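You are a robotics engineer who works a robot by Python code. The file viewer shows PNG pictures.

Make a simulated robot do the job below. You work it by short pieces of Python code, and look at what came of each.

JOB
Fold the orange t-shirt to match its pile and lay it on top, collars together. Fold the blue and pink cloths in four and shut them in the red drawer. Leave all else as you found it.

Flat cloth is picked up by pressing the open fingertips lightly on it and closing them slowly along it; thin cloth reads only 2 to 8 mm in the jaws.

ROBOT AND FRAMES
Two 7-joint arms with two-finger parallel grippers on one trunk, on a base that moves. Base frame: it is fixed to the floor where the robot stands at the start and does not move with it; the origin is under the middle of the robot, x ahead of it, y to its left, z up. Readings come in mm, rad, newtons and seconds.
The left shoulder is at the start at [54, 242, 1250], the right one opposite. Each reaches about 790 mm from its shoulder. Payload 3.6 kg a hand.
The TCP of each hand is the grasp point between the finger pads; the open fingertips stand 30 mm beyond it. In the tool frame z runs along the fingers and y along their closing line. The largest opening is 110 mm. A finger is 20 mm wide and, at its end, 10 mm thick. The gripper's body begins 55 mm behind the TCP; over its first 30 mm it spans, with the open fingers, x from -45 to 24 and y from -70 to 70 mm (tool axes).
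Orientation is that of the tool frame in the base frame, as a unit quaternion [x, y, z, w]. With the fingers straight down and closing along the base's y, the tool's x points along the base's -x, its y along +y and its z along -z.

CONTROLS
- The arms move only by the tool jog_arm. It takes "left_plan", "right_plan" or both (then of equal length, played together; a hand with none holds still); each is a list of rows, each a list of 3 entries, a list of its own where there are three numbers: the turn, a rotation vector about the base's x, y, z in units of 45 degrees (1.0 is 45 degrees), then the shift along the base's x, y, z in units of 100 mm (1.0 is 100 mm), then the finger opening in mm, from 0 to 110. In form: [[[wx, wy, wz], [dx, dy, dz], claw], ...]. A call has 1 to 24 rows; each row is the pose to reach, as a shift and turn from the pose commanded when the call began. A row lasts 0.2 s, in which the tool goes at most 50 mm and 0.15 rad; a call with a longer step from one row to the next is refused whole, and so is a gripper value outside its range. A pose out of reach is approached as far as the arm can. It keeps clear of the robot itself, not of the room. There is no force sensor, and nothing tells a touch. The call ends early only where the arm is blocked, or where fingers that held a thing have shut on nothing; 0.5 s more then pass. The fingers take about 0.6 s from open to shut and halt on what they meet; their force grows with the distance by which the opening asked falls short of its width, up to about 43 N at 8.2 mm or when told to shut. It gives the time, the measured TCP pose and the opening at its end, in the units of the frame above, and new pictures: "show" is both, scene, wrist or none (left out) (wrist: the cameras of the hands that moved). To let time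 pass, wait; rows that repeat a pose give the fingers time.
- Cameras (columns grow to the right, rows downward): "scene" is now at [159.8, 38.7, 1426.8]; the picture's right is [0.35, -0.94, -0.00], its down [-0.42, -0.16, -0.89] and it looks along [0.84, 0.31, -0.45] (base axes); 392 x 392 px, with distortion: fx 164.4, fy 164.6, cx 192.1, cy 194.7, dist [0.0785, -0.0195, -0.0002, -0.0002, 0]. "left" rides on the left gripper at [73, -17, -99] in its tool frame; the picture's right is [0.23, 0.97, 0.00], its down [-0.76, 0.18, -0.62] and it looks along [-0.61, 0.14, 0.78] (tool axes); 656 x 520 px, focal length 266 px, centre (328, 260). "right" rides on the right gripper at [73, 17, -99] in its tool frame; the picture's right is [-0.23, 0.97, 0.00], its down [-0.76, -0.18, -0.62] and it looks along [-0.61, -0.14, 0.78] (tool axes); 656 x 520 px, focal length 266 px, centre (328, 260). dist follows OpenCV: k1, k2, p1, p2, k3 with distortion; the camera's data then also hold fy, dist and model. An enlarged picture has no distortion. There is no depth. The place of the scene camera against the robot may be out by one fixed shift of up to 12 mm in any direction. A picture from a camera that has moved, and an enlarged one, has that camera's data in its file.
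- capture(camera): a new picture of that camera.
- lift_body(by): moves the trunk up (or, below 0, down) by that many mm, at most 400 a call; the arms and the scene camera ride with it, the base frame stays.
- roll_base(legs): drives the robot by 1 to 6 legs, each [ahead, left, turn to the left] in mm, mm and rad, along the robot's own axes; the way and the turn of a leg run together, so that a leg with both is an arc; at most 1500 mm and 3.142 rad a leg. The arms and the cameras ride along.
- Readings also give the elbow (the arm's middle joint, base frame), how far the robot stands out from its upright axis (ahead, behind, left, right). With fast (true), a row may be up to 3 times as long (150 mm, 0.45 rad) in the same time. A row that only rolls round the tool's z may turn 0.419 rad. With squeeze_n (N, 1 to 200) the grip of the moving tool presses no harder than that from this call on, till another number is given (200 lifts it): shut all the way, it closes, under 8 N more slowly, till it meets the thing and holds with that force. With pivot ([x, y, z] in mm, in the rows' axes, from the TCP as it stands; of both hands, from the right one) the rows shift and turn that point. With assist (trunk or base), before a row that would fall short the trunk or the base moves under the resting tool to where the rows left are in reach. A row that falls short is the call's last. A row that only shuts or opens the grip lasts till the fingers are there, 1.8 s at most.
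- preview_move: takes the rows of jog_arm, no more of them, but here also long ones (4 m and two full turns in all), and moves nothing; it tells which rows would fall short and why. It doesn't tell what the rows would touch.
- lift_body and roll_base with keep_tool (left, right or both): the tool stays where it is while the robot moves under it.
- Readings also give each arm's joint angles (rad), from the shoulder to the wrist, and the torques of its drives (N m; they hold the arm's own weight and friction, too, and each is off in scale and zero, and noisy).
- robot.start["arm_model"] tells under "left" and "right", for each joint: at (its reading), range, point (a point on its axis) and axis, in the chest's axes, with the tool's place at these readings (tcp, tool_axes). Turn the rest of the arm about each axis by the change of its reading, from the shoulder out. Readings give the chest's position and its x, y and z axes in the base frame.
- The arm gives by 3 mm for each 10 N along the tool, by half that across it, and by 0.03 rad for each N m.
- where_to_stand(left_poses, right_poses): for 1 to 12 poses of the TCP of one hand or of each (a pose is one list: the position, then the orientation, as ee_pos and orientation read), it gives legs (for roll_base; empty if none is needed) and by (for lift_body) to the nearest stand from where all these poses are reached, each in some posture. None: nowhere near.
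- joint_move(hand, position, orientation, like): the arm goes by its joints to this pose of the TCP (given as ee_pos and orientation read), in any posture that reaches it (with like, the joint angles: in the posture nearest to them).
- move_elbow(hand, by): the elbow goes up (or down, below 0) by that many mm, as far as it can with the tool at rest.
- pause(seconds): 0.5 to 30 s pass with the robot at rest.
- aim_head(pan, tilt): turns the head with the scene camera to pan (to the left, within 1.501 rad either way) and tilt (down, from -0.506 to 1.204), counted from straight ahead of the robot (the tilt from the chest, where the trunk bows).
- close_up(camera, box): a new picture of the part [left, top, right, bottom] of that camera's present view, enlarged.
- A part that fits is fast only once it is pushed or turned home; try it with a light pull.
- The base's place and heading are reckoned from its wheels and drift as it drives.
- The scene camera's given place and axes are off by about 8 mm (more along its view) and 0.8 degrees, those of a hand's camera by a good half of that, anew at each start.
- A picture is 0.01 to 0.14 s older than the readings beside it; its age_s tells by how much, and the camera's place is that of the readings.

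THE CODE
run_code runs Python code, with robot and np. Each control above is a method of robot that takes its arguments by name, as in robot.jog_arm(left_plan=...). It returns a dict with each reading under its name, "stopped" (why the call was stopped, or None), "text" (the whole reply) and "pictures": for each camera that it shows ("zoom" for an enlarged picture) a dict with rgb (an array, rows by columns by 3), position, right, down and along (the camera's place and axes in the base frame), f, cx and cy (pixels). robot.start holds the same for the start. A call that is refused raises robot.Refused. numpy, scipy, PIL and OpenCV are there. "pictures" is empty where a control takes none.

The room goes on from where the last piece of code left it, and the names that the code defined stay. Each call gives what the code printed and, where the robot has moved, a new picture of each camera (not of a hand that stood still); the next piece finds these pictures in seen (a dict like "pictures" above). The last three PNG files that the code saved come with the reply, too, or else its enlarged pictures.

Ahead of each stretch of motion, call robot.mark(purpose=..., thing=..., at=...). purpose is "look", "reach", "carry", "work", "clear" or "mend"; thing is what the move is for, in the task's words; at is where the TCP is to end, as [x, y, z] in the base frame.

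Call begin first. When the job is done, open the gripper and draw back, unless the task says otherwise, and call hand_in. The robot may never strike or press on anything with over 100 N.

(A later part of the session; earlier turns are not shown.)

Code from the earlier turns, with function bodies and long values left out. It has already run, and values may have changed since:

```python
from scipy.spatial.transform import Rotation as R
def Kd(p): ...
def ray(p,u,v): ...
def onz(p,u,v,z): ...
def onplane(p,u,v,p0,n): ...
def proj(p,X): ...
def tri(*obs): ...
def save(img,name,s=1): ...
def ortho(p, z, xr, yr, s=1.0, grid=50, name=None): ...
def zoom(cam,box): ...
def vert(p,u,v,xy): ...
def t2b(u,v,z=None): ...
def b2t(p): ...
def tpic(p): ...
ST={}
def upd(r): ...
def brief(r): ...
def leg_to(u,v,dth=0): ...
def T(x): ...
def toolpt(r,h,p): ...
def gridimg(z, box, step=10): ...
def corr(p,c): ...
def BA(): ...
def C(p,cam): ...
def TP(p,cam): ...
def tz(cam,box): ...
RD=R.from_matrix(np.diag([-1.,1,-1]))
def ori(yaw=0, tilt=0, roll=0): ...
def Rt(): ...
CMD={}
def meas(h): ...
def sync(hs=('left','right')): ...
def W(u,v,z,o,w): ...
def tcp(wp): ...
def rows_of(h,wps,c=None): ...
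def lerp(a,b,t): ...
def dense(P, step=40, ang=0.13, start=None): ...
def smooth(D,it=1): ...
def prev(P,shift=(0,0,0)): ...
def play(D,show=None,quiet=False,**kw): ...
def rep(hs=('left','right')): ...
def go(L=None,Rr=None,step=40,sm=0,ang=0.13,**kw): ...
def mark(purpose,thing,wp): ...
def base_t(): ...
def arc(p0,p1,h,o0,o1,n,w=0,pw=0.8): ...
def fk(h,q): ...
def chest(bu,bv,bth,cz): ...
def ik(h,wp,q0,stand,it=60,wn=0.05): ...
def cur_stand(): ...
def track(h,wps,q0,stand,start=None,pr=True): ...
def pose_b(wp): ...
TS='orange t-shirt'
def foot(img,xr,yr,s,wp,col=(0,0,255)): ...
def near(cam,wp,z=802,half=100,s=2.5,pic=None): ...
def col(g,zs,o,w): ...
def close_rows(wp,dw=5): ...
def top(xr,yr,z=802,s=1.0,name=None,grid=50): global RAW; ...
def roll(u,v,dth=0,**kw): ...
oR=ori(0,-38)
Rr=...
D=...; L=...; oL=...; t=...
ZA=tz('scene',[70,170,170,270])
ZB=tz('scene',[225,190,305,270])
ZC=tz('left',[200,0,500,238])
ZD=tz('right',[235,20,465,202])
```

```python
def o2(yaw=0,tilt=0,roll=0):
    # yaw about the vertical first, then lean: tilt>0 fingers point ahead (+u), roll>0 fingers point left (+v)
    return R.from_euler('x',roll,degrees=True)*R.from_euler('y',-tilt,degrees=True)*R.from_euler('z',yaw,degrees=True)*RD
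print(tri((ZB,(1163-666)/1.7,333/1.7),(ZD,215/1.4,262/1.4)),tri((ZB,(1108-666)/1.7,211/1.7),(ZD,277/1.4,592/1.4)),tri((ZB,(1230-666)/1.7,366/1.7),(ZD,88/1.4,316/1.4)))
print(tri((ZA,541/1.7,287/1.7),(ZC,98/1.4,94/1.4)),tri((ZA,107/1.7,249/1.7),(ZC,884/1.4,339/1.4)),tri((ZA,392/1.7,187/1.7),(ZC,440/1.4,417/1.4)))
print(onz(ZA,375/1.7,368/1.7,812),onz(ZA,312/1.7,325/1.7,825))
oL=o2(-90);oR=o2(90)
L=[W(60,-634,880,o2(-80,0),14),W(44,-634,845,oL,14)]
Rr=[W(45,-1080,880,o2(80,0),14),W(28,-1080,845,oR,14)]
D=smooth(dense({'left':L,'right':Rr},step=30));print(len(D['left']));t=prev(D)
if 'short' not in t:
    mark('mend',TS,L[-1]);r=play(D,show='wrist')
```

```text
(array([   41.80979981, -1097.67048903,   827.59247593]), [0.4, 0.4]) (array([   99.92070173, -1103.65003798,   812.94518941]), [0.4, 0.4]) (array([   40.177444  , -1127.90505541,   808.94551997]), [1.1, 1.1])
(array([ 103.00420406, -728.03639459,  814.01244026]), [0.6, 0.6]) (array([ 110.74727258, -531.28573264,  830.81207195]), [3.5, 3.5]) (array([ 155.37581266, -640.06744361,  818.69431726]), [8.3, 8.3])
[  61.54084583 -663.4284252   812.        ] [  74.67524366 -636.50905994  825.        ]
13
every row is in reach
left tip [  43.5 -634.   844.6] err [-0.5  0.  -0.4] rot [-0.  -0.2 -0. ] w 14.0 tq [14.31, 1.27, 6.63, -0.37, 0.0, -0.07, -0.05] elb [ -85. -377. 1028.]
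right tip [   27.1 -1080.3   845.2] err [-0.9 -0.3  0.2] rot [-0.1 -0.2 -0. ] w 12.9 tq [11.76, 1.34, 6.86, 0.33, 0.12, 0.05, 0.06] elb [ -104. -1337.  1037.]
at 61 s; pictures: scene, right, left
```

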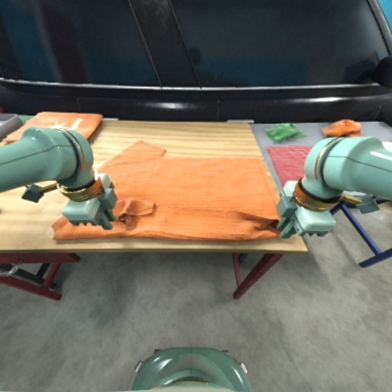

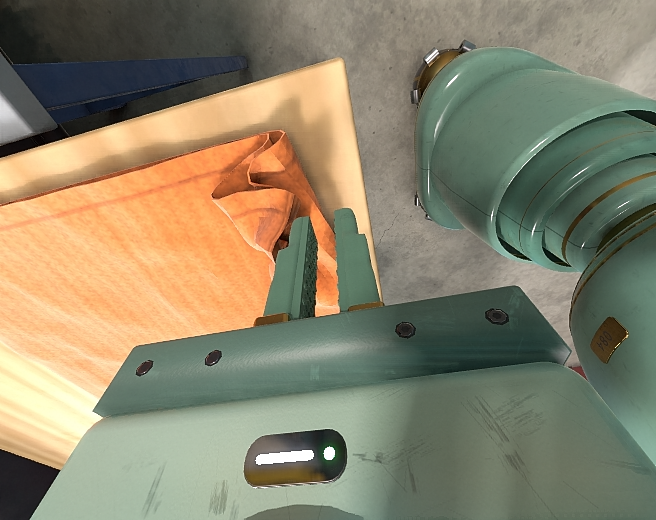

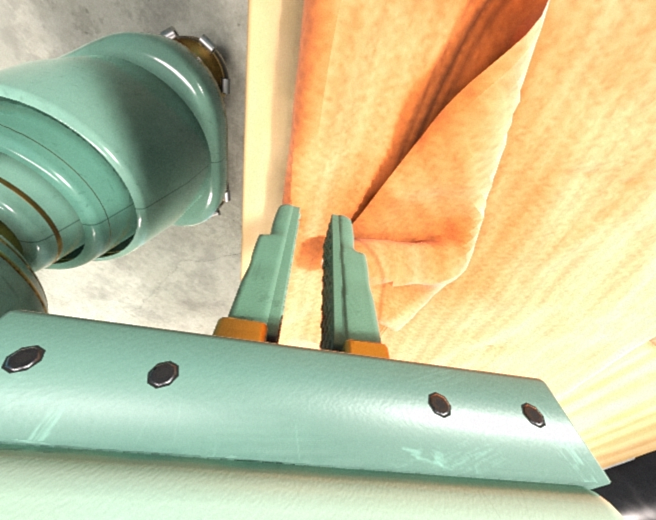

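```python
L=[W(41,-645,828,oL,14),W(41,-645,812,oL,14),W(41,-645,804,oL,14)]
Rr=[W(17,-1086,838,oR,14),W(15,-1088,826,oR,14),W(15,-1088,819,oR,14)]
ws=[14]+list(range(24,110,10))+[110]
us=[41+(w-14)/2 for w in ws[1:]]+[41+48]
for k,(u,w) in enumerate(zip(us,ws)):
    L.append(W(u,-645,804,oL,w))
    t=(k+1)/len(ws)
    Rr.append(W(15+125*t,-1088-14*t,np.interp(t,[0,0.25,0.55,1],[819,818,810,808]),oR,14))
D={'left':L,'right':Rr};t=prev(D)
if 'short' not in t:
    r=play(D,show='both');top((-50,350),(-1200,-400),s=1.3,name='a.png');
```

```text
every row is in reach
left tip [  89.  -645.2  803.9] err [ 0.  -0.2 -0.1] rot [ 0.1 -0.2 -0. ] w 109.9 tq [14.7, 2.29, 6.59, 0.65, -0.24, -0.01, -0.02] elb [ -69. -404.  997.]
right tip [  139.1 -1102.2   808.3] err [-0.9 -0.2  0.3] rot [-0.1  0.1 -0.1] w 12.9 tq [13.49, 2.33, 6.98, 1.23, -0.21, 0.01, 0.07] elb [  -71. -1300.  1012.]
at 64 s; pictures: scene, right, left, a.png
```

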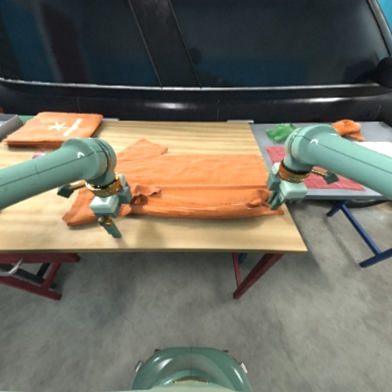

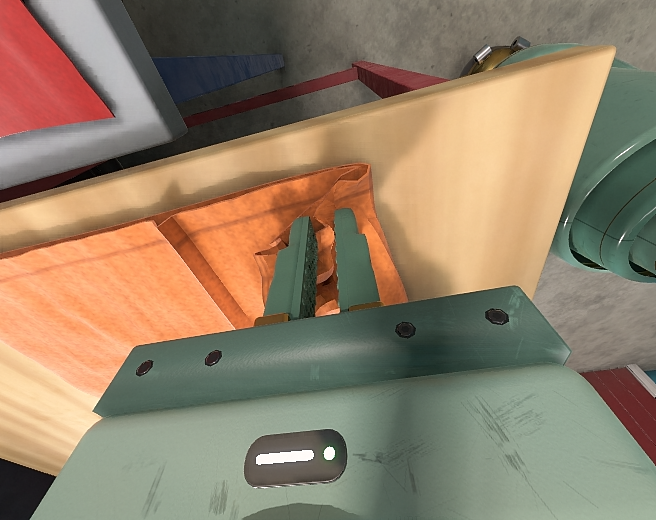

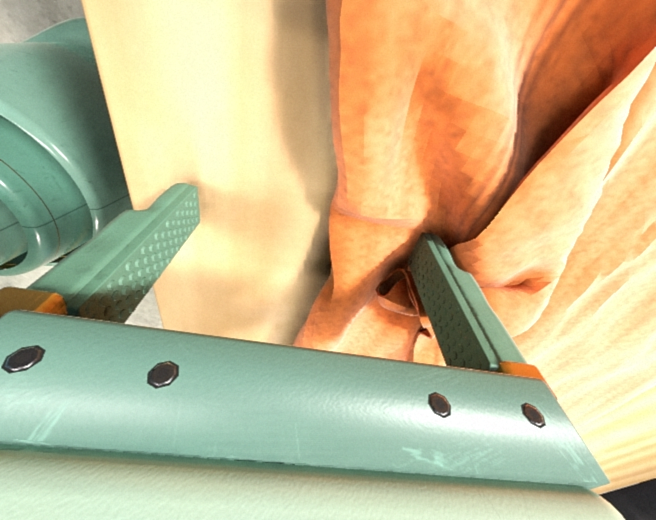

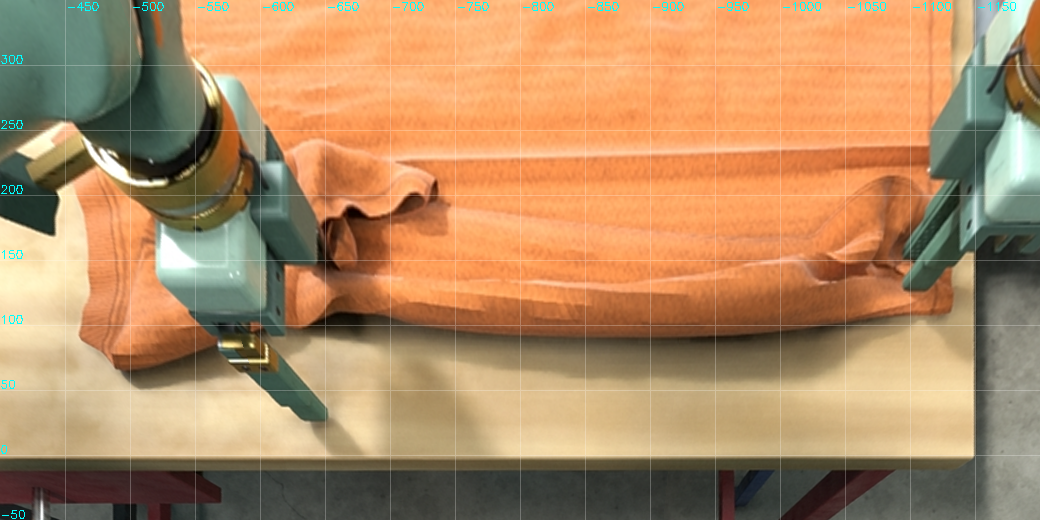

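```python
L=[W(84,-645,830,oL,100),W(75,-630,870,oL,80),W(70,-610,930,oL,60)]
Rr=[W(134,-1102,830,oR,14),W(125,-1110,870,oR,25),W(110,-1120,930,oR,40)]
mark('mend',TS,L[-1]);r=go(L,Rr,step=30,show='both')
top((-50,620),(-1200,-400),s=1.2,name='a.png');
```

```text
left tip [  69.4 -609.9  929.9] err [-0.6  0.1 -0.1] rot [ 0.1 -0.2  0. ] w 59.8 tq [14.95, -0.26, 6.52, -1.47, 0.0, -0.17, -0.02] elb [ -81. -371. 1084.]
right tip [  109.3 -1119.7   929.5] err [-0.7  0.3 -0.5] rot [-0.1  0.1 -0.1] w 39.8 tq [13.81, 0.3, 7.34, -0.49, 0.08, -0.09, -0.03] elb [  -83. -1327.  1087.]
at 66 s; pictures: scene, right, left, a.png
```

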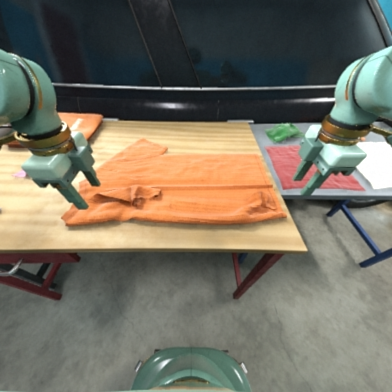

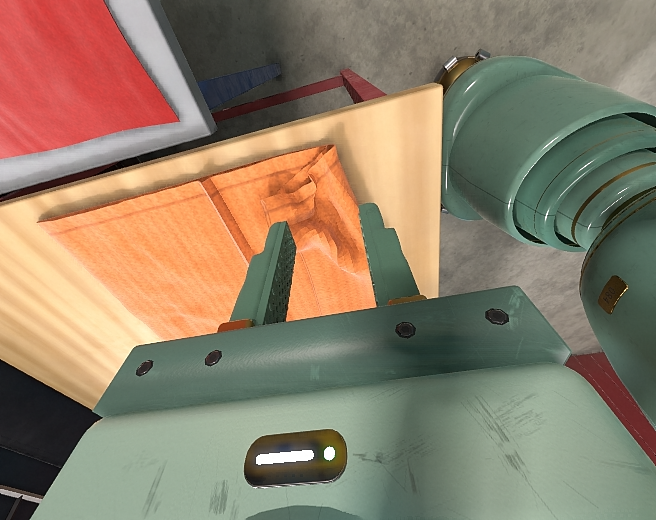

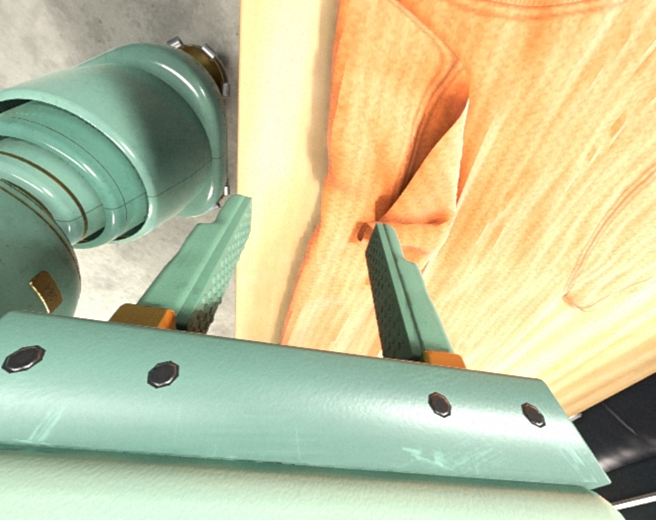

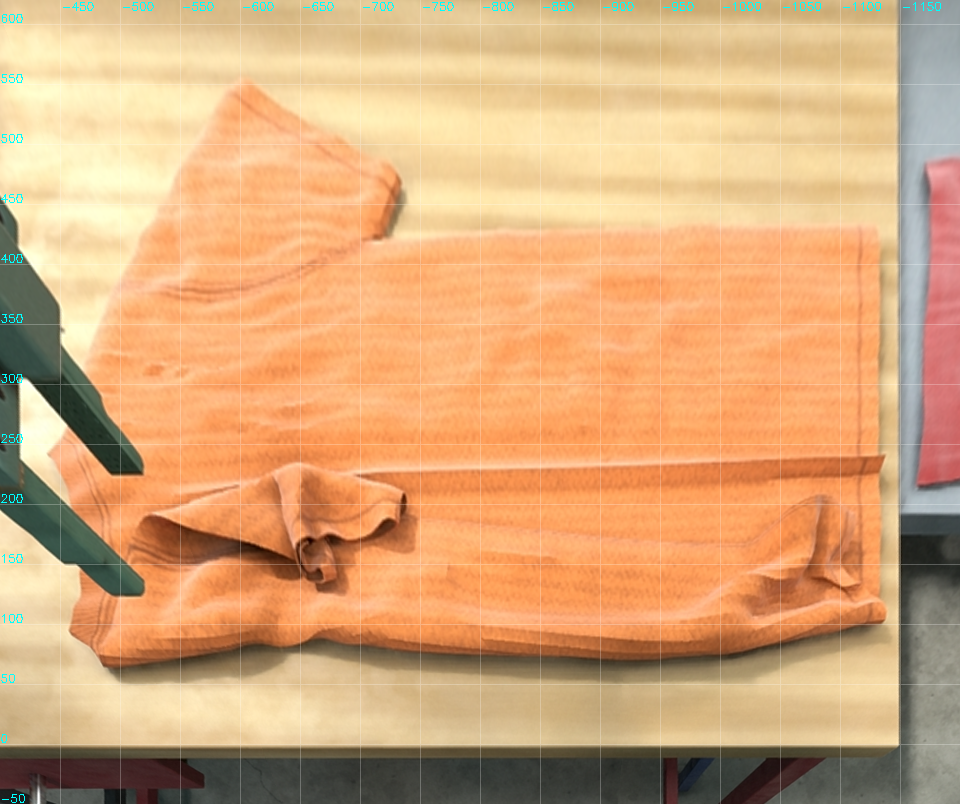

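```python
ZA=tz('scene',[112,172,168,228]);ZB=tz('scene',[230,175,290,235])
save(np.hstack([ZA['rgb'],ZB['rgb']]),'a.png',1.7)
ZC=tz('left',[320,160,490,295]);ZD=tz('right',[240,135,390,254])
save(ZC['rgb'],'b.png',1.4);save(ZD['rgb'],'c.png',1.4)
```

```text
at 66 s; pictures: a.png, b.png, c.png
```

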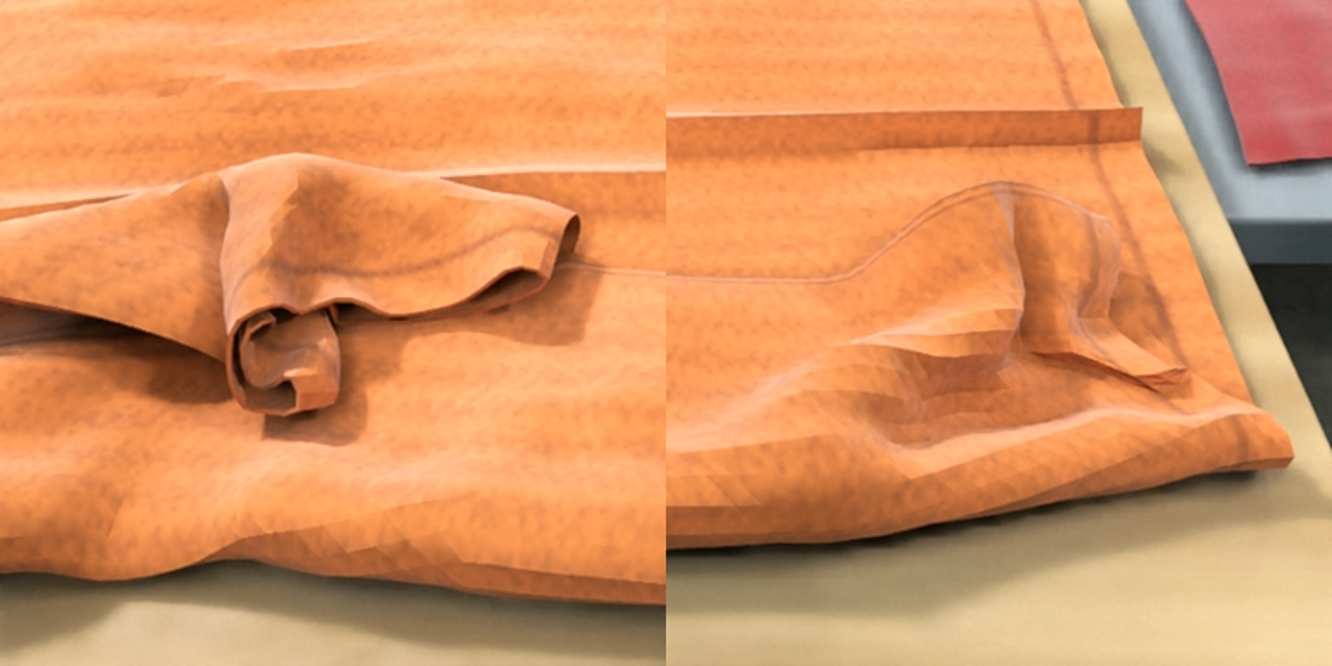

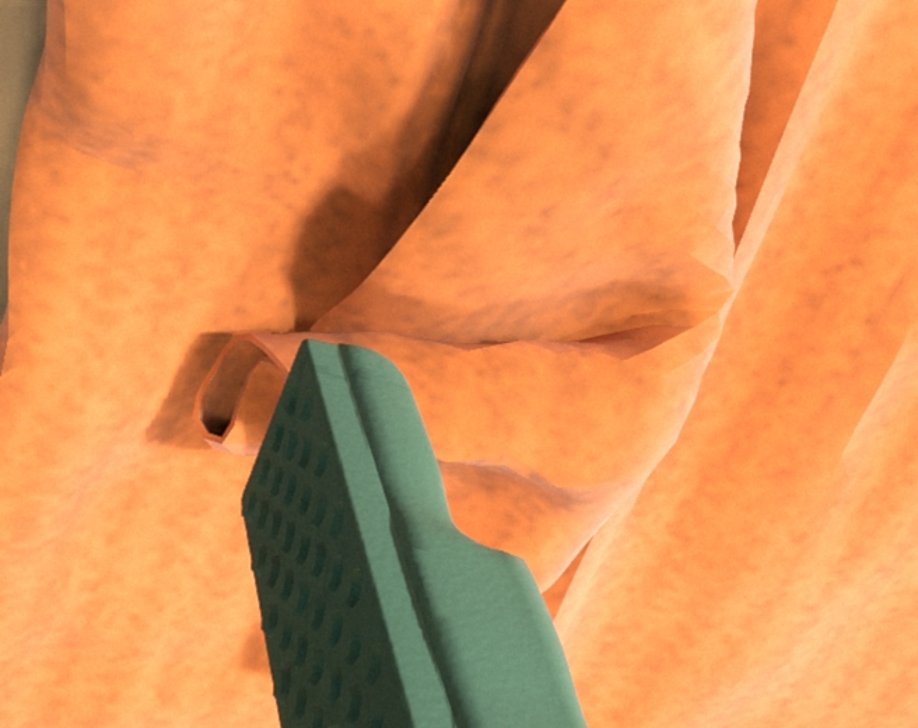

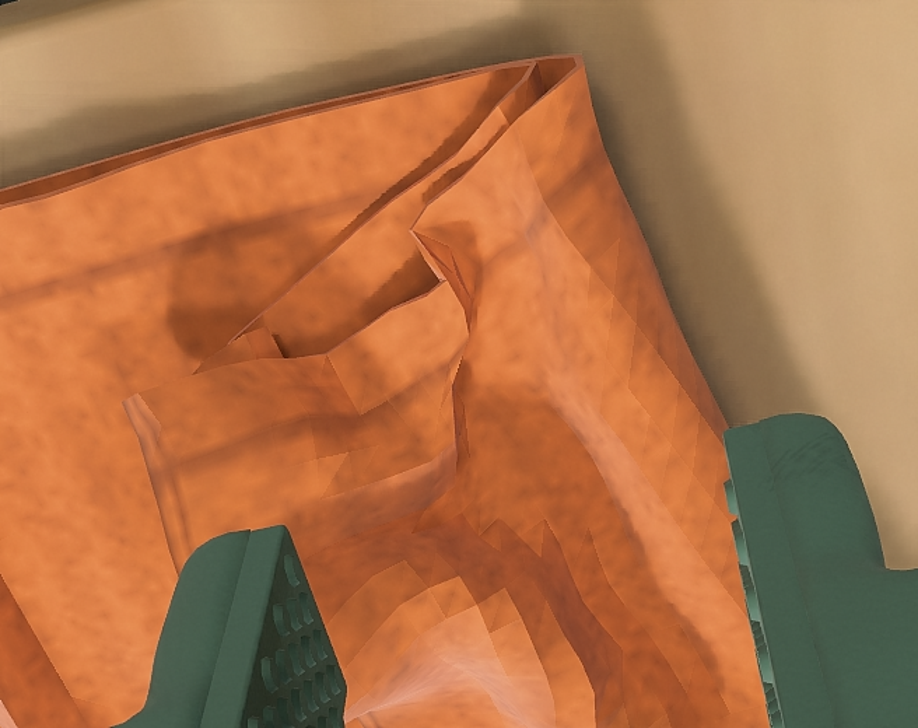

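```python
def tr(*o):
    X,e=tri(*o);print(X.round(1),e);return X
tr((ZB,(1104-666)/1.7,217/1.7),(ZD,124/1.4,403/1.4))
tr((ZB,(1186-666)/1.7,372/1.7),(ZD,413/1.4,232/1.4))
tr((ZB,(1293-666)/1.7,460/1.7),(ZD,583/1.4,58/1.4))
tr((ZA,285/1.7,415/1.7),(ZC,197/1.4,410/1.4))
tr((ZA,333/1.7,402/1.7),(ZC,215/1.4,447/1.4))
tr((ZA,232/1.7,390/1.7),(ZC,232/1.4,337/1.4))
tr((ZA,222/1.7,177/1.7),(ZC,732/1.4,290/1.4))
print(onz(ZB,(1000-666)/1.7,181/1.7,825),onz(ZB,(850-666)/1.7,278/1.7,806))
```

```text
[  181.2 -1101.8   817. ] [1.9, 1.9]
[  130.2 -1113.9   806.6] [1.1, 1.1]
[   99.  -1133.    807.7] [0.4, 0.4]
[ 120.4 -676.5  821.7] [1.0, 1.0]
[ 127.5 -686.4  817.8] [0.8, 0.8]
[ 124.  -661.   823.3] [1.7, 1.7]
[ 210.2 -635.   815.2] [0.5, 0.5]
[  185.86217536 -1070.26359199   825.        ] [  163.52128312 -1025.62526357   806.        ]
at 66 s; pictures: none, as the robot has not moved
```

```python
oL=ori(0,40);oR=o2(90)
L=[W(95,-668,880,o2(-15,30),50),W(118,-674,840,oL,50),W(135,-674,819,oL,50)]
Rr=[W(168,-1090,875,oR,48),W(176,-1085,835,oR,48),W(176,-1085,809,oR,48)]
D=smooth(dense({'left':L,'right':Rr},step=22));print(len(D['left']));t=prev(D)
if 'short' not in t:
    mark('mend',TS,L[-1]);r=play(D,show='both')
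    save(np.hstack([zoom('left',[200,130,440,320])['rgb'],zoom('right',[220,130,440,304])['rgb']]),'a.png')
    save(np.hstack([zoom('scene',[112,172,168,228])['rgb'],zoom('scene',[230,175,290,235])['rgb']]),'b.png',1.5)
```

```text
16
every row is in reach
left tip [ 134.7 -673.9  818.2] err [-0.3  0.1 -0.8] rot [0.1 0.3 0. ] w 50.8 tq [13.3, 1.49, 6.86, 1.47, -0.72, -0.19, -0.09] elb [ -84. -396.  986.]
right tip [  175.5 -1084.7   809.7] err [-0.5  0.3  0.7] rot [ 0.1  0.2 -0.1] w 48.8 tq [14.54, 0.5, 7.52, 1.01, -0.04, 0.05, 0.08] elb [  -46. -1270.  1008.]
at 70 s; pictures: scene, right, left, a.png, b.png
```

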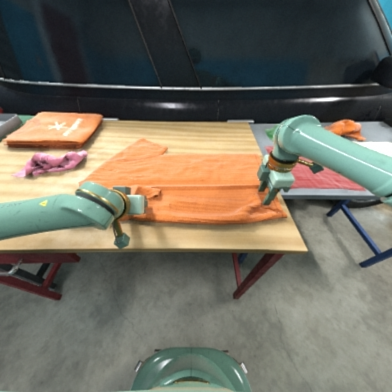

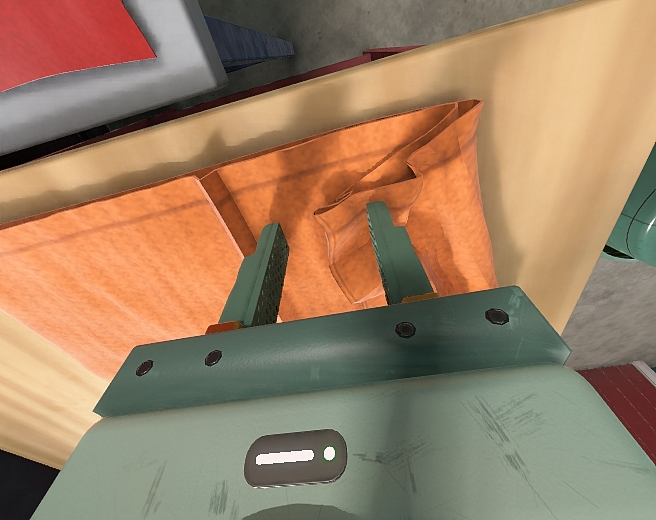

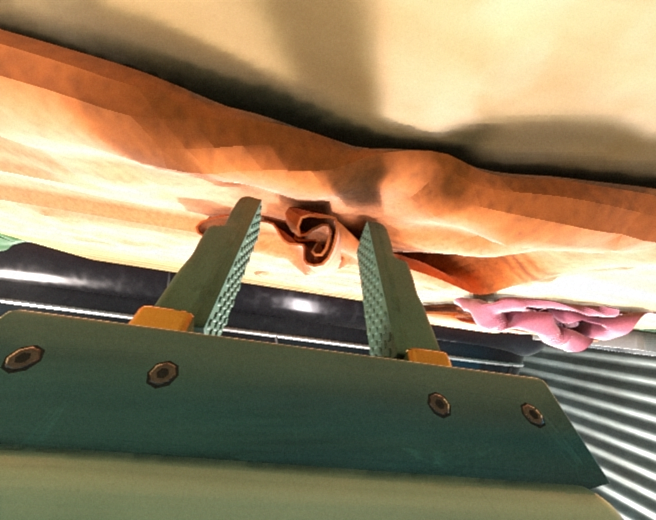

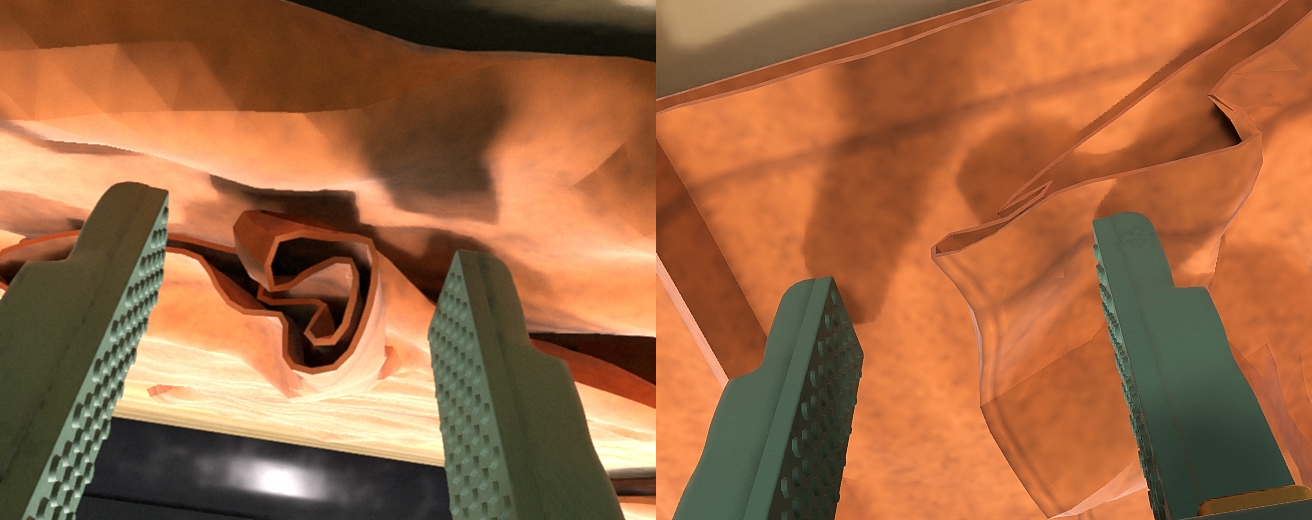

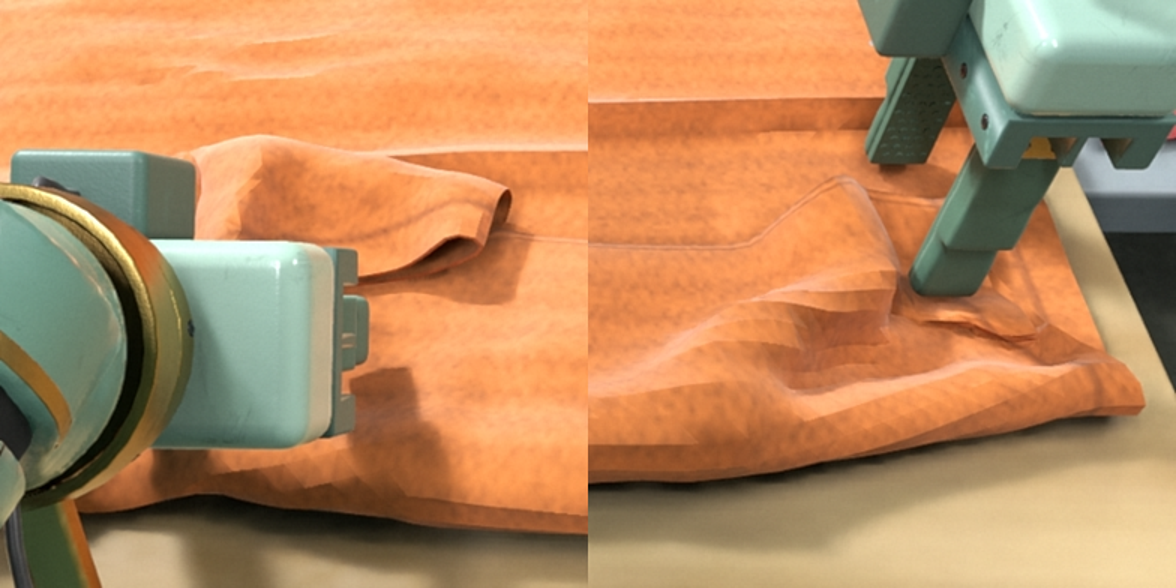

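```python
ws=[44,38,31,24,17,11,0,0]
L=[W(135+min(k,2),-674,819,oL,w) for k,w in enumerate(ws)]
Rr=[W(176-10*min(1,(k+1)/6),-1087,806.5,oR,min(w,42)) for k,w in enumerate(ws)]
r=play({'left':L,'right':Rr},show='wrist')
save(np.hstack([zoom('left',[200,130,440,320])['rgb'],zoom('right',[220,130,440,304])['rgb']]),'a.png')
```

```text
left tip [ 136.7 -673.6  818.8] err [-0.3  0.4 -0.2] rot [0.  0.1 0.1] w 3.7 tq [13.27, 1.57, 6.57, 0.98, -0.62, -0.23, -0.03] elb [ -85. -395.  986.]
right tip [  165.6 -1086.9   807. ] err [-0.4  0.1  0.5] rot [ 0.1  0.1 -0.1] w 3.2 tq [13.63, 1.64, 7.03, 1.4, 0.03, 0.01, 0.04] elb [  -52. -1277.  1007.]
at 76 s; pictures: scene, right, left, a.png
```

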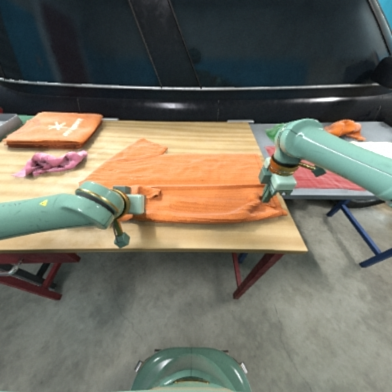

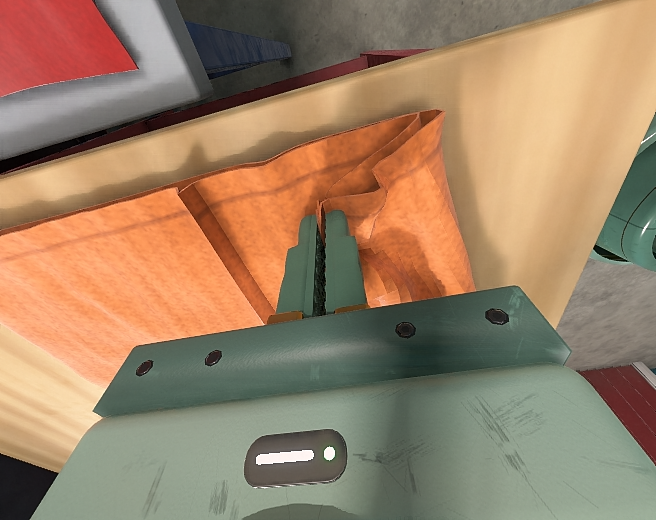

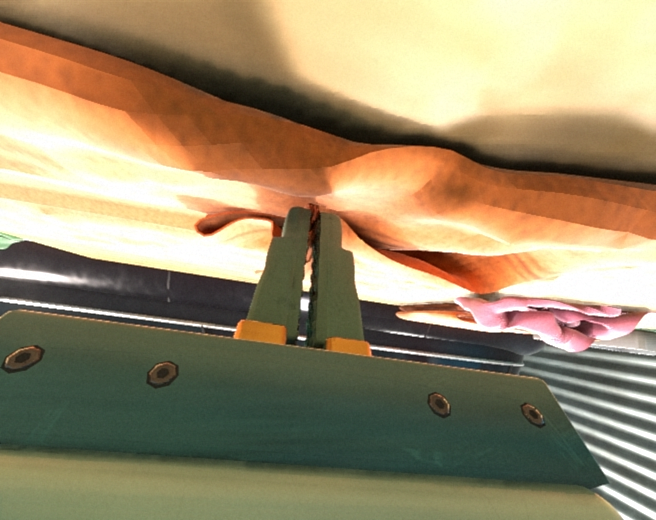

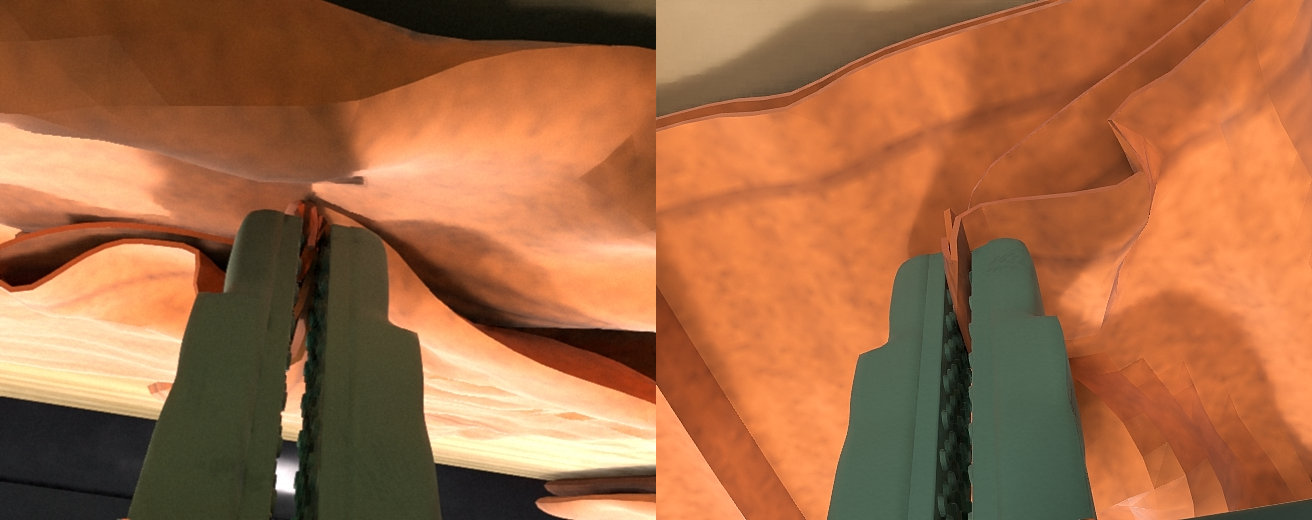

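```python
L=[W(135,-668,850,ori(0,34),0),W(125,-650,910,ori(0,18),0)]
Rr=[W(162,-1092,832,oR,0),W(140,-1106,875,oR,0)]
r=go(L,Rr,step=22,sm=1,show='both')
save(np.hstack([zoom('scene',[70,150,190,270])['rgb'],zoom('scene',[210,160,310,260])['rgb']]),'b.png',1.6)
```

```text
left tip [ 125.1 -650.2  910.1] err [ 0.1 -0.2  0.1] rot [-0.1  0.1  0.1] w 3.7 tq [16.0, -0.08, 7.11, -1.23, -0.27, -0.2, -0.02] elb [ -61. -391. 1067.]
right tip [  139.6 -1105.8   874.4] err [-0.4  0.2 -0.6] rot [-0.  -0.  -0.1] w 3.2 tq [14.71, 1.78, 7.75, 0.73, 0.11, -0.09, 0.12] elb [  -65. -1306.  1049.]
at 78 s; pictures: scene, right, left, b.png
```

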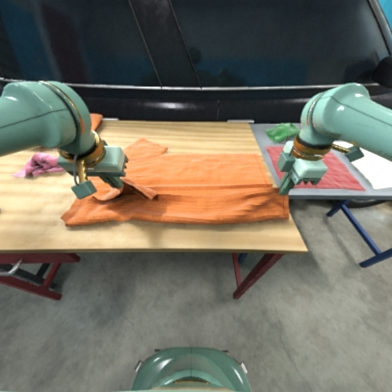

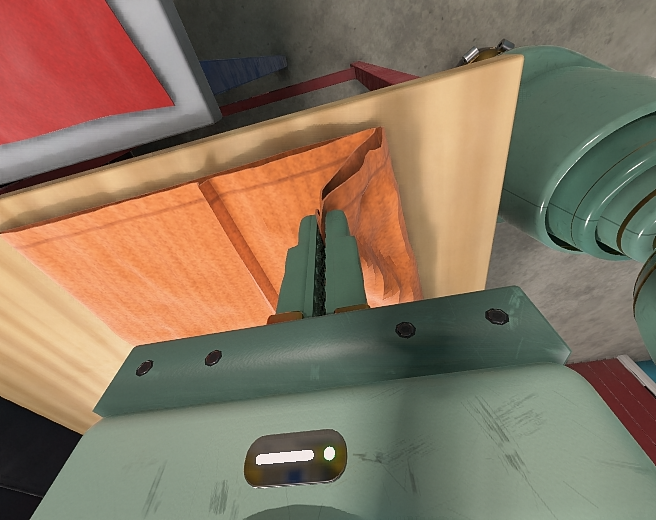

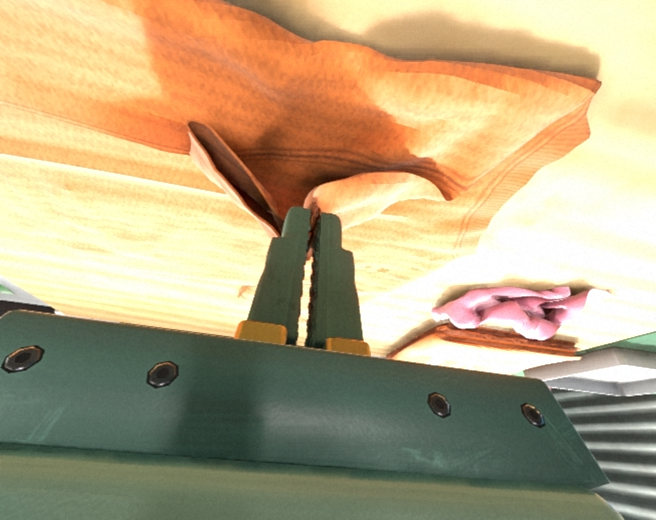

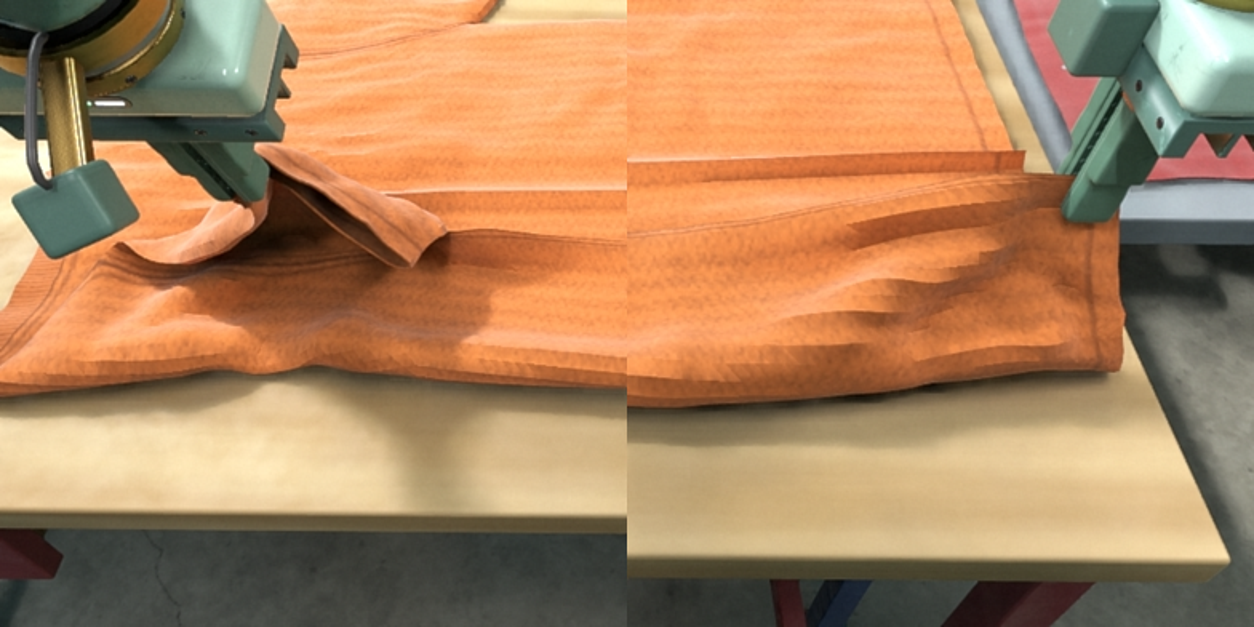

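```python
L=[W(80,-640,975,ori(0,5),0),W(0,-636,975,ori(0,-8),0),W(-70,-636,935,ori(0,-18),0),W(-150,-636,895,ori(0,-30),0)]
Rr=[W(105,-1110,890,oR,0),W(55,-1110,885,oR,0),W(10,-1110,865,oR,0),W(-68,-1110,847,o2(90,-10),0)]
D=smooth(dense({'left':L,'right':Rr},step=24));print(len(D['left']));t=prev(D)
if 'short' not in t:
    mark('mend',TS,L[-1]);r=play(D,show='both')
    top((-150,620),(-1200,-400),s=1.2,name='a.png');
```

```text
16
every row is in reach
left tip [-150.5 -635.6  894.9] err [-0.5  0.4 -0.1] rot [ 0.2 -0.1 -0.1] w 3.7 tq [11.05, -0.94, 5.47, -0.8, 0.35, 0.34, 0.03] elb [-102. -354. 1090.]
right tip [  -68.5 -1110.3   847.2] err [-0.5 -0.3  0.2] rot [0.1 0.1 0. ] w 3.2 tq [8.21, 1.98, 5.46, 0.14, 0.37, -0.03, 0.11] elb [ -155. -1371.  1054.]
at 83 s; pictures: scene, right, left, a.png
```

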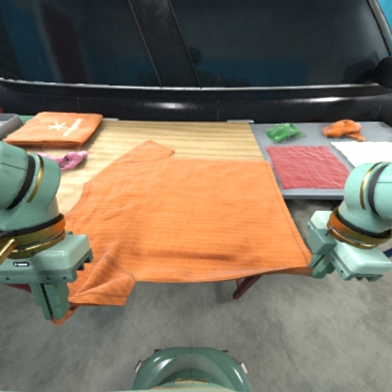

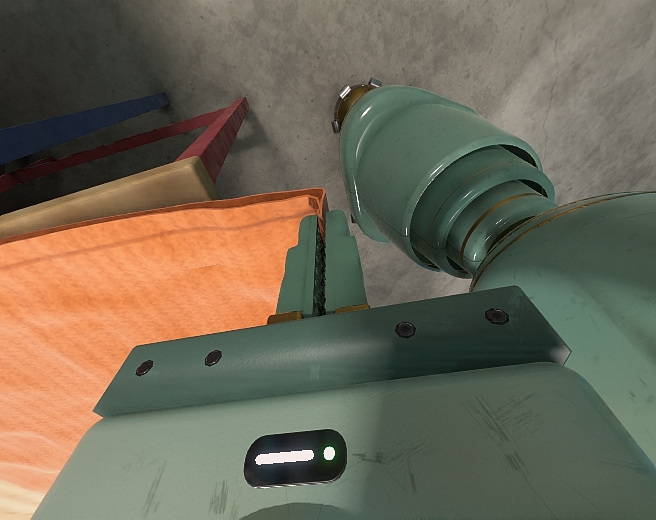

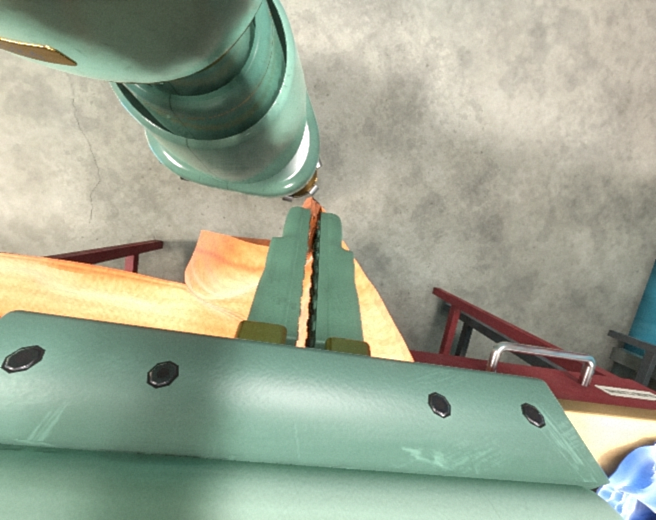

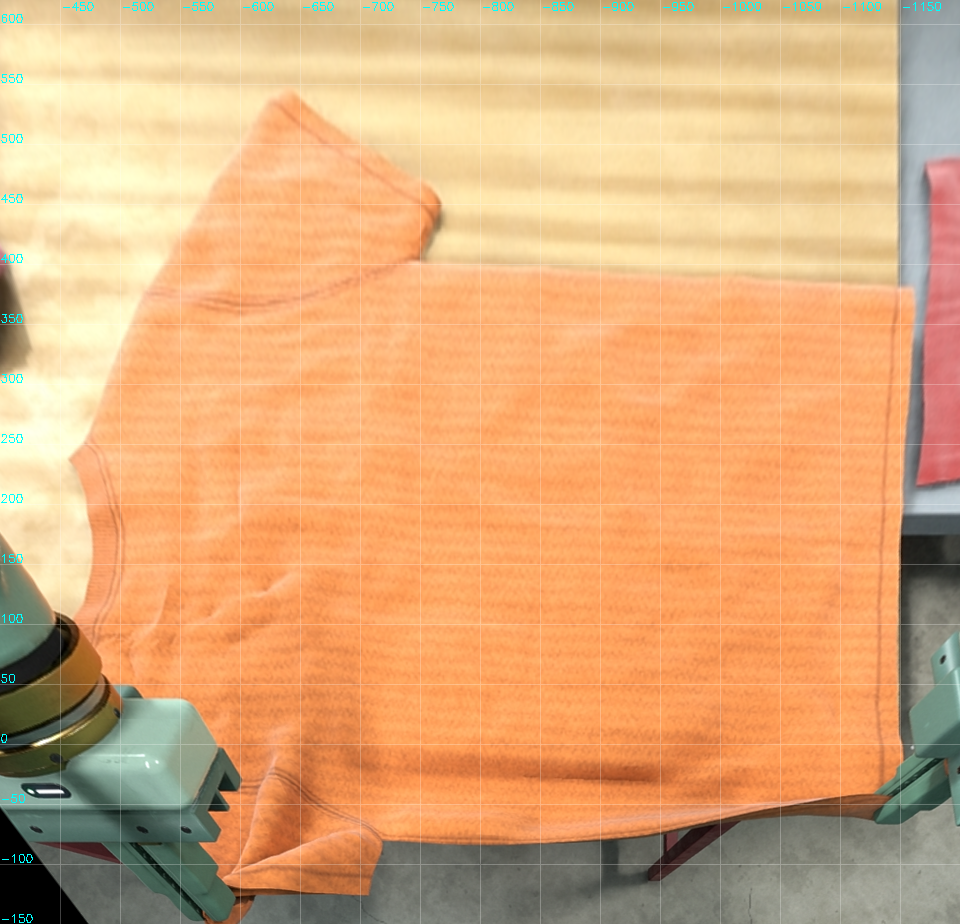

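```python
r=go([W(-176,-634,893,ori(0,-32),0)],[W(-66,-1106,847,o2(90,-10),0)],step=14)
top((-50,600),(-1200,-400),s=1.1,name='b.png')
L=[W(-130,-634,935,ori(0,-24),0),W(-65,-634,968,ori(0,-14),0),W(5,-634,975,ori(0,-10),0),W(75,-634,945,ori(0,-14),0),W(125,-634,890,ori(0,-22),0),W(152,-634,835,ori(0,-29),0)]
Rr=[W(-48,-1106,866,o2(90,-10),0),W(-22,-1106,880,o2(90,-12),0),W(5,-1106,884,o2(90,-15),0),W(38,-1106,872,o2(90,-18),0),W(68,-1106,848,o2(90,-22),0),W(86,-1106,820,o2(90,-25),0)]
D=smooth(dense({'left':L,'right':Rr},step=24));print(len(D['left']));t=prev(D)
```

```text
left tip [-157.6 -635.6  894.3] err [18.4 -1.6  1.3] rot [ 0.2 -1.1 -0.2] w 3.7 tq [10.75, 0.14, 5.51, -1.23, 0.55, 0.3, -0.11] elb [-103. -353. 1089.]
right tip [  -67.1 -1108.2   846.6] err [-1.1 -2.2 -0.4] rot [0.  0.2 0. ] w 3.2 tq [8.62, 2.8, 6.0, 1.23, 0.35, 0.0, 0.08] elb [ -152. -1370.  1053.]
20
every row is in reach
at 84 s; pictures: scene, left, b.png
```

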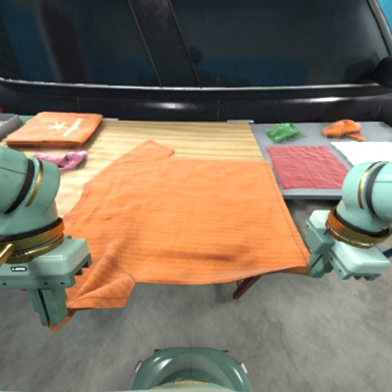

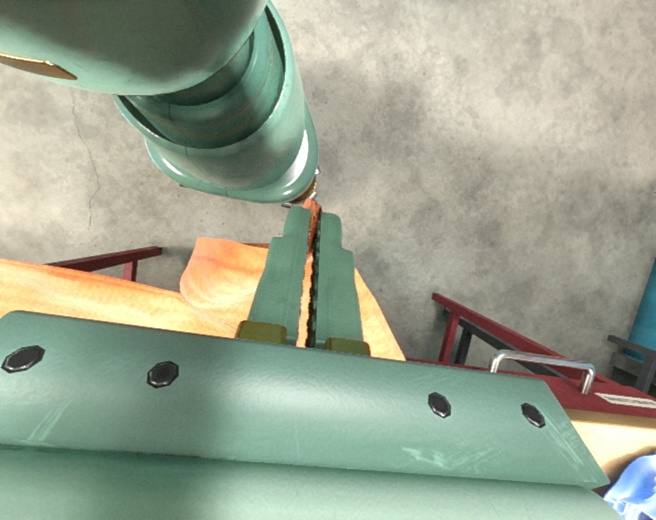

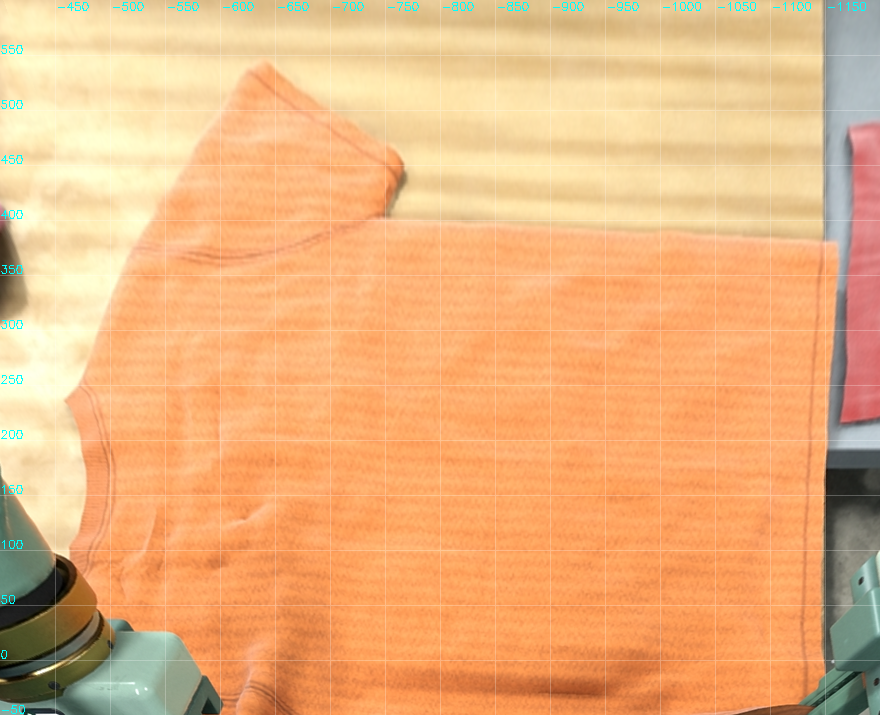

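```python
print(r['text'])
```

```text
t: 83.6
left_ee_pos: [837.5, -356.7, 920.0]
left_orientation: [-0.138, 0.954, -0.036, -0.264]
left_width: 3.7
left_joint angles: [1.766, 1.045, -1.583, 2.51, 2.705, -1.977, 2.128]
left_joint torques: [10.75, 0.14, 5.51, -1.23, 0.55, 0.3, -0.11]
left_elbow: [794.0, -75.1, 1089.0]
left hand out of reach, approached as far as the arm can: row 1 (row 1: joint 4 at its end (1 is at the shoulder); short by 5.0 mm and 0.0 rad)
right_ee_pos: [1049.7, -786.4, 876.1]
right_orientation: [0.799, -0.595, -0.053, 0.071]
right_width: 3.2
right_joint angles: [1.45, 1.182, -1.316, 2.438, 2.293, -2.07, 0.375]
right_joint torques: [8.62, 2.8, 6.0, 1.23, 0.35, 0.0, 0.08]
right_elbow: [1038.0, -1062.8, 1053.0]
left joints allow a turn about the tool's z of: [5.411, -1.571]
right joints allow a turn about the tool's z of: [2.793, -3.84]
trunk travel left (down, up): [-214.0, 549.0]
robot x, y, heading: [659.1, -631.5, 0.282]
stands out: [420.0, 300.0, 560.0, 580.0]
chest position: [741.8, -608.4, 1101.2]
chest axes: [[0.9325, 0.2739, -0.2354], [-0.2818, 0.9595, 0.0], [0.2259, 0.0663, 0.9719]]
head pan, tilt: [0.0, 0.85]
at 84 s; pictures: none, as the robot has not moved
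```

```python
def play(D,show=None,quiet=False,**kw):
    n=len(next(iter(D.values())));nc=int(np.ceil(n/24));m=int(np.ceil(n/nc))
    for i in range(0,n,m):
        a={h+'_plan':rows_of(h,D[h][i:i+m]) for h in D}
        if show and i+m>=n:a['show']=show
        r=upd(robot.jog_arm(**a,**kw))
        for h in D:CMD[h]=D[h][i:i+m][-1]
        ks=[k for k in r if 'short' in k or 'reach' in k or 'block' in k]
        bad=r.get('stopped') or ks
        if bad:
            print('!!',r.get('stopped'),[(k,r[k]) for k in ks]);rep(tuple(D));sync(tuple(D));break
    if not quiet and not bad:rep(tuple(D))
    r['bad']=bad
    return r
def okp(t): return t.strip().startswith('every row is in reach')
r=roll(-420,-848,keep_tool='right');rep()
top((-50,600),(-1200,-400),s=1.1,name='b.png');
```

```text
base (array([-420.2, -848.9]), 0.002) None
left tip [-186.8 -633.7  894.2] err [0. 0. 0.] rot [0. 0. 0.] w 3.7 tq [11.55, 0.1, 5.11, -0.86, 0.61, 0.22, -0.03] elb [-135. -351. 1089.]
right tip [  -66.8 -1108.    846.3] err [0. 0. 0.] rot [0. 0. 0.] w 3.2 tq [9.73, 1.91, 6.29, 0.76, 0.3, 0.01, 0.09] elb [ -167. -1363.  1052.]
at 86 s; pictures: scene, left, b.png
```

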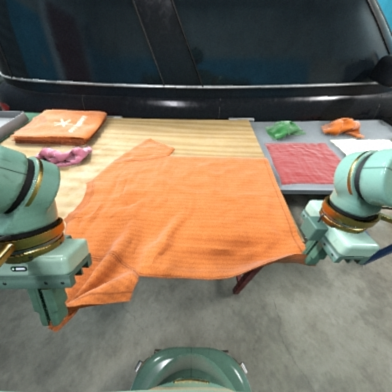

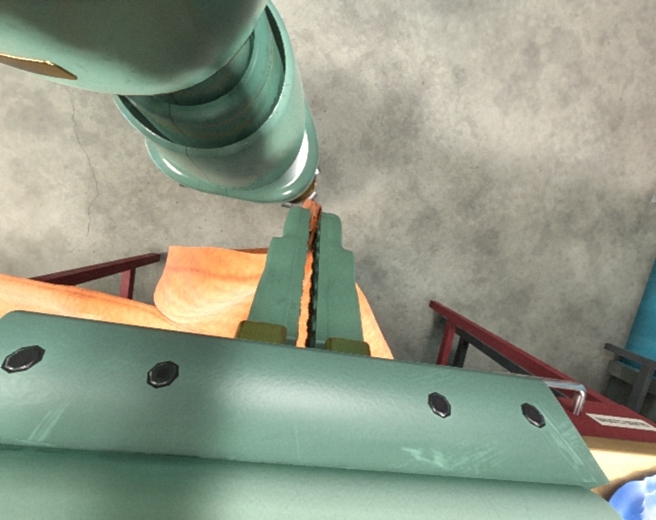

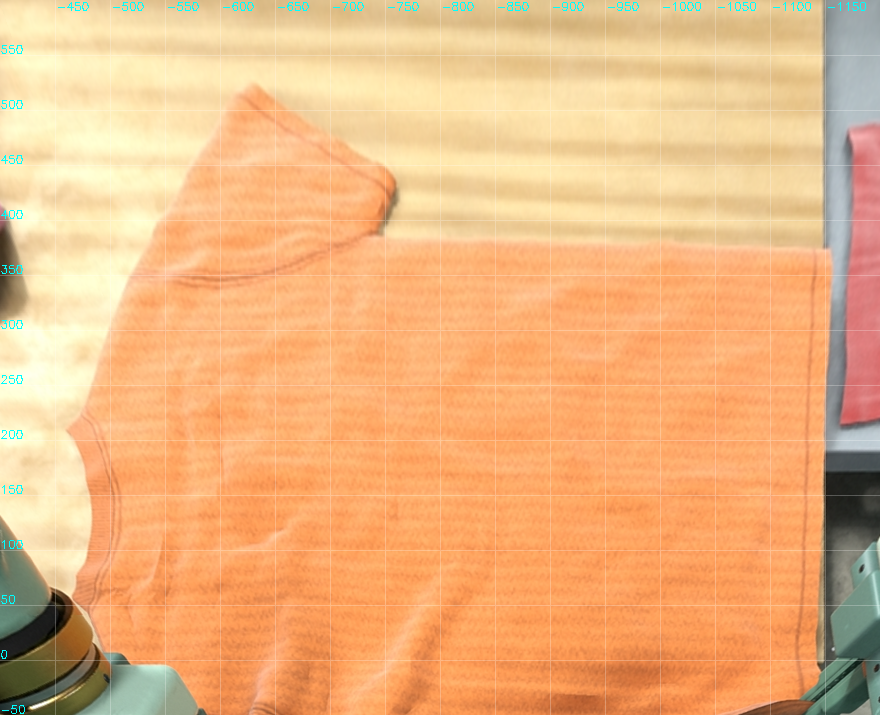

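```python
L=[W(-140,-634,935,ori(0,-24),0),W(-70,-634,968,ori(0,-14),0),W(0,-634,975,ori(0,-10),0),W(72,-636,948,ori(0,-13),0),W(125,-638,893,ori(0,-20),0),W(155,-640,836,ori(0,-28),0)]
Rr=[W(-52,-1110,866,o2(90,-10),0),W(-26,-1114,882,o2(90,-12),0),W(2,-1118,886,o2(90,-15),0),W(38,-1120,874,o2(90,-18),0),W(70,-1120,850,o2(90,-22),0),W(90,-1120,820,o2(90,-25),0)]
D=smooth(dense({'left':L,'right':Rr},step=24));print(len(D['left']));t=prev(D)
if okp(t):
    mark('work',TS,L[-1]);r=play(D,show='both')
    top((-100,560),(-1200,-400),s=1.2,name='a.png');
```

```text
21
every row is in reach
left tip [ 154.2 -640.   835.9] err [-0.8 -0.  -0.1] rot [-0.3 -0.1  0. ] w 3.7 tq [21.99, 0.3, 5.72, -0.53, 0.08, 0.08, -0.07] elb [ -13. -537. 1058.]
right tip [   89.8 -1119.7   820. ] err [-0.2  0.3 -0. ] rot [-0.  -0.2 -0.1] w 3.2 tq [15.37, 0.71, 7.73, 0.61, 0.18, 0.05, 0.0] elb [  -65. -1271.  1037.]
at 90 s; pictures: scene, right, left, a.png
```

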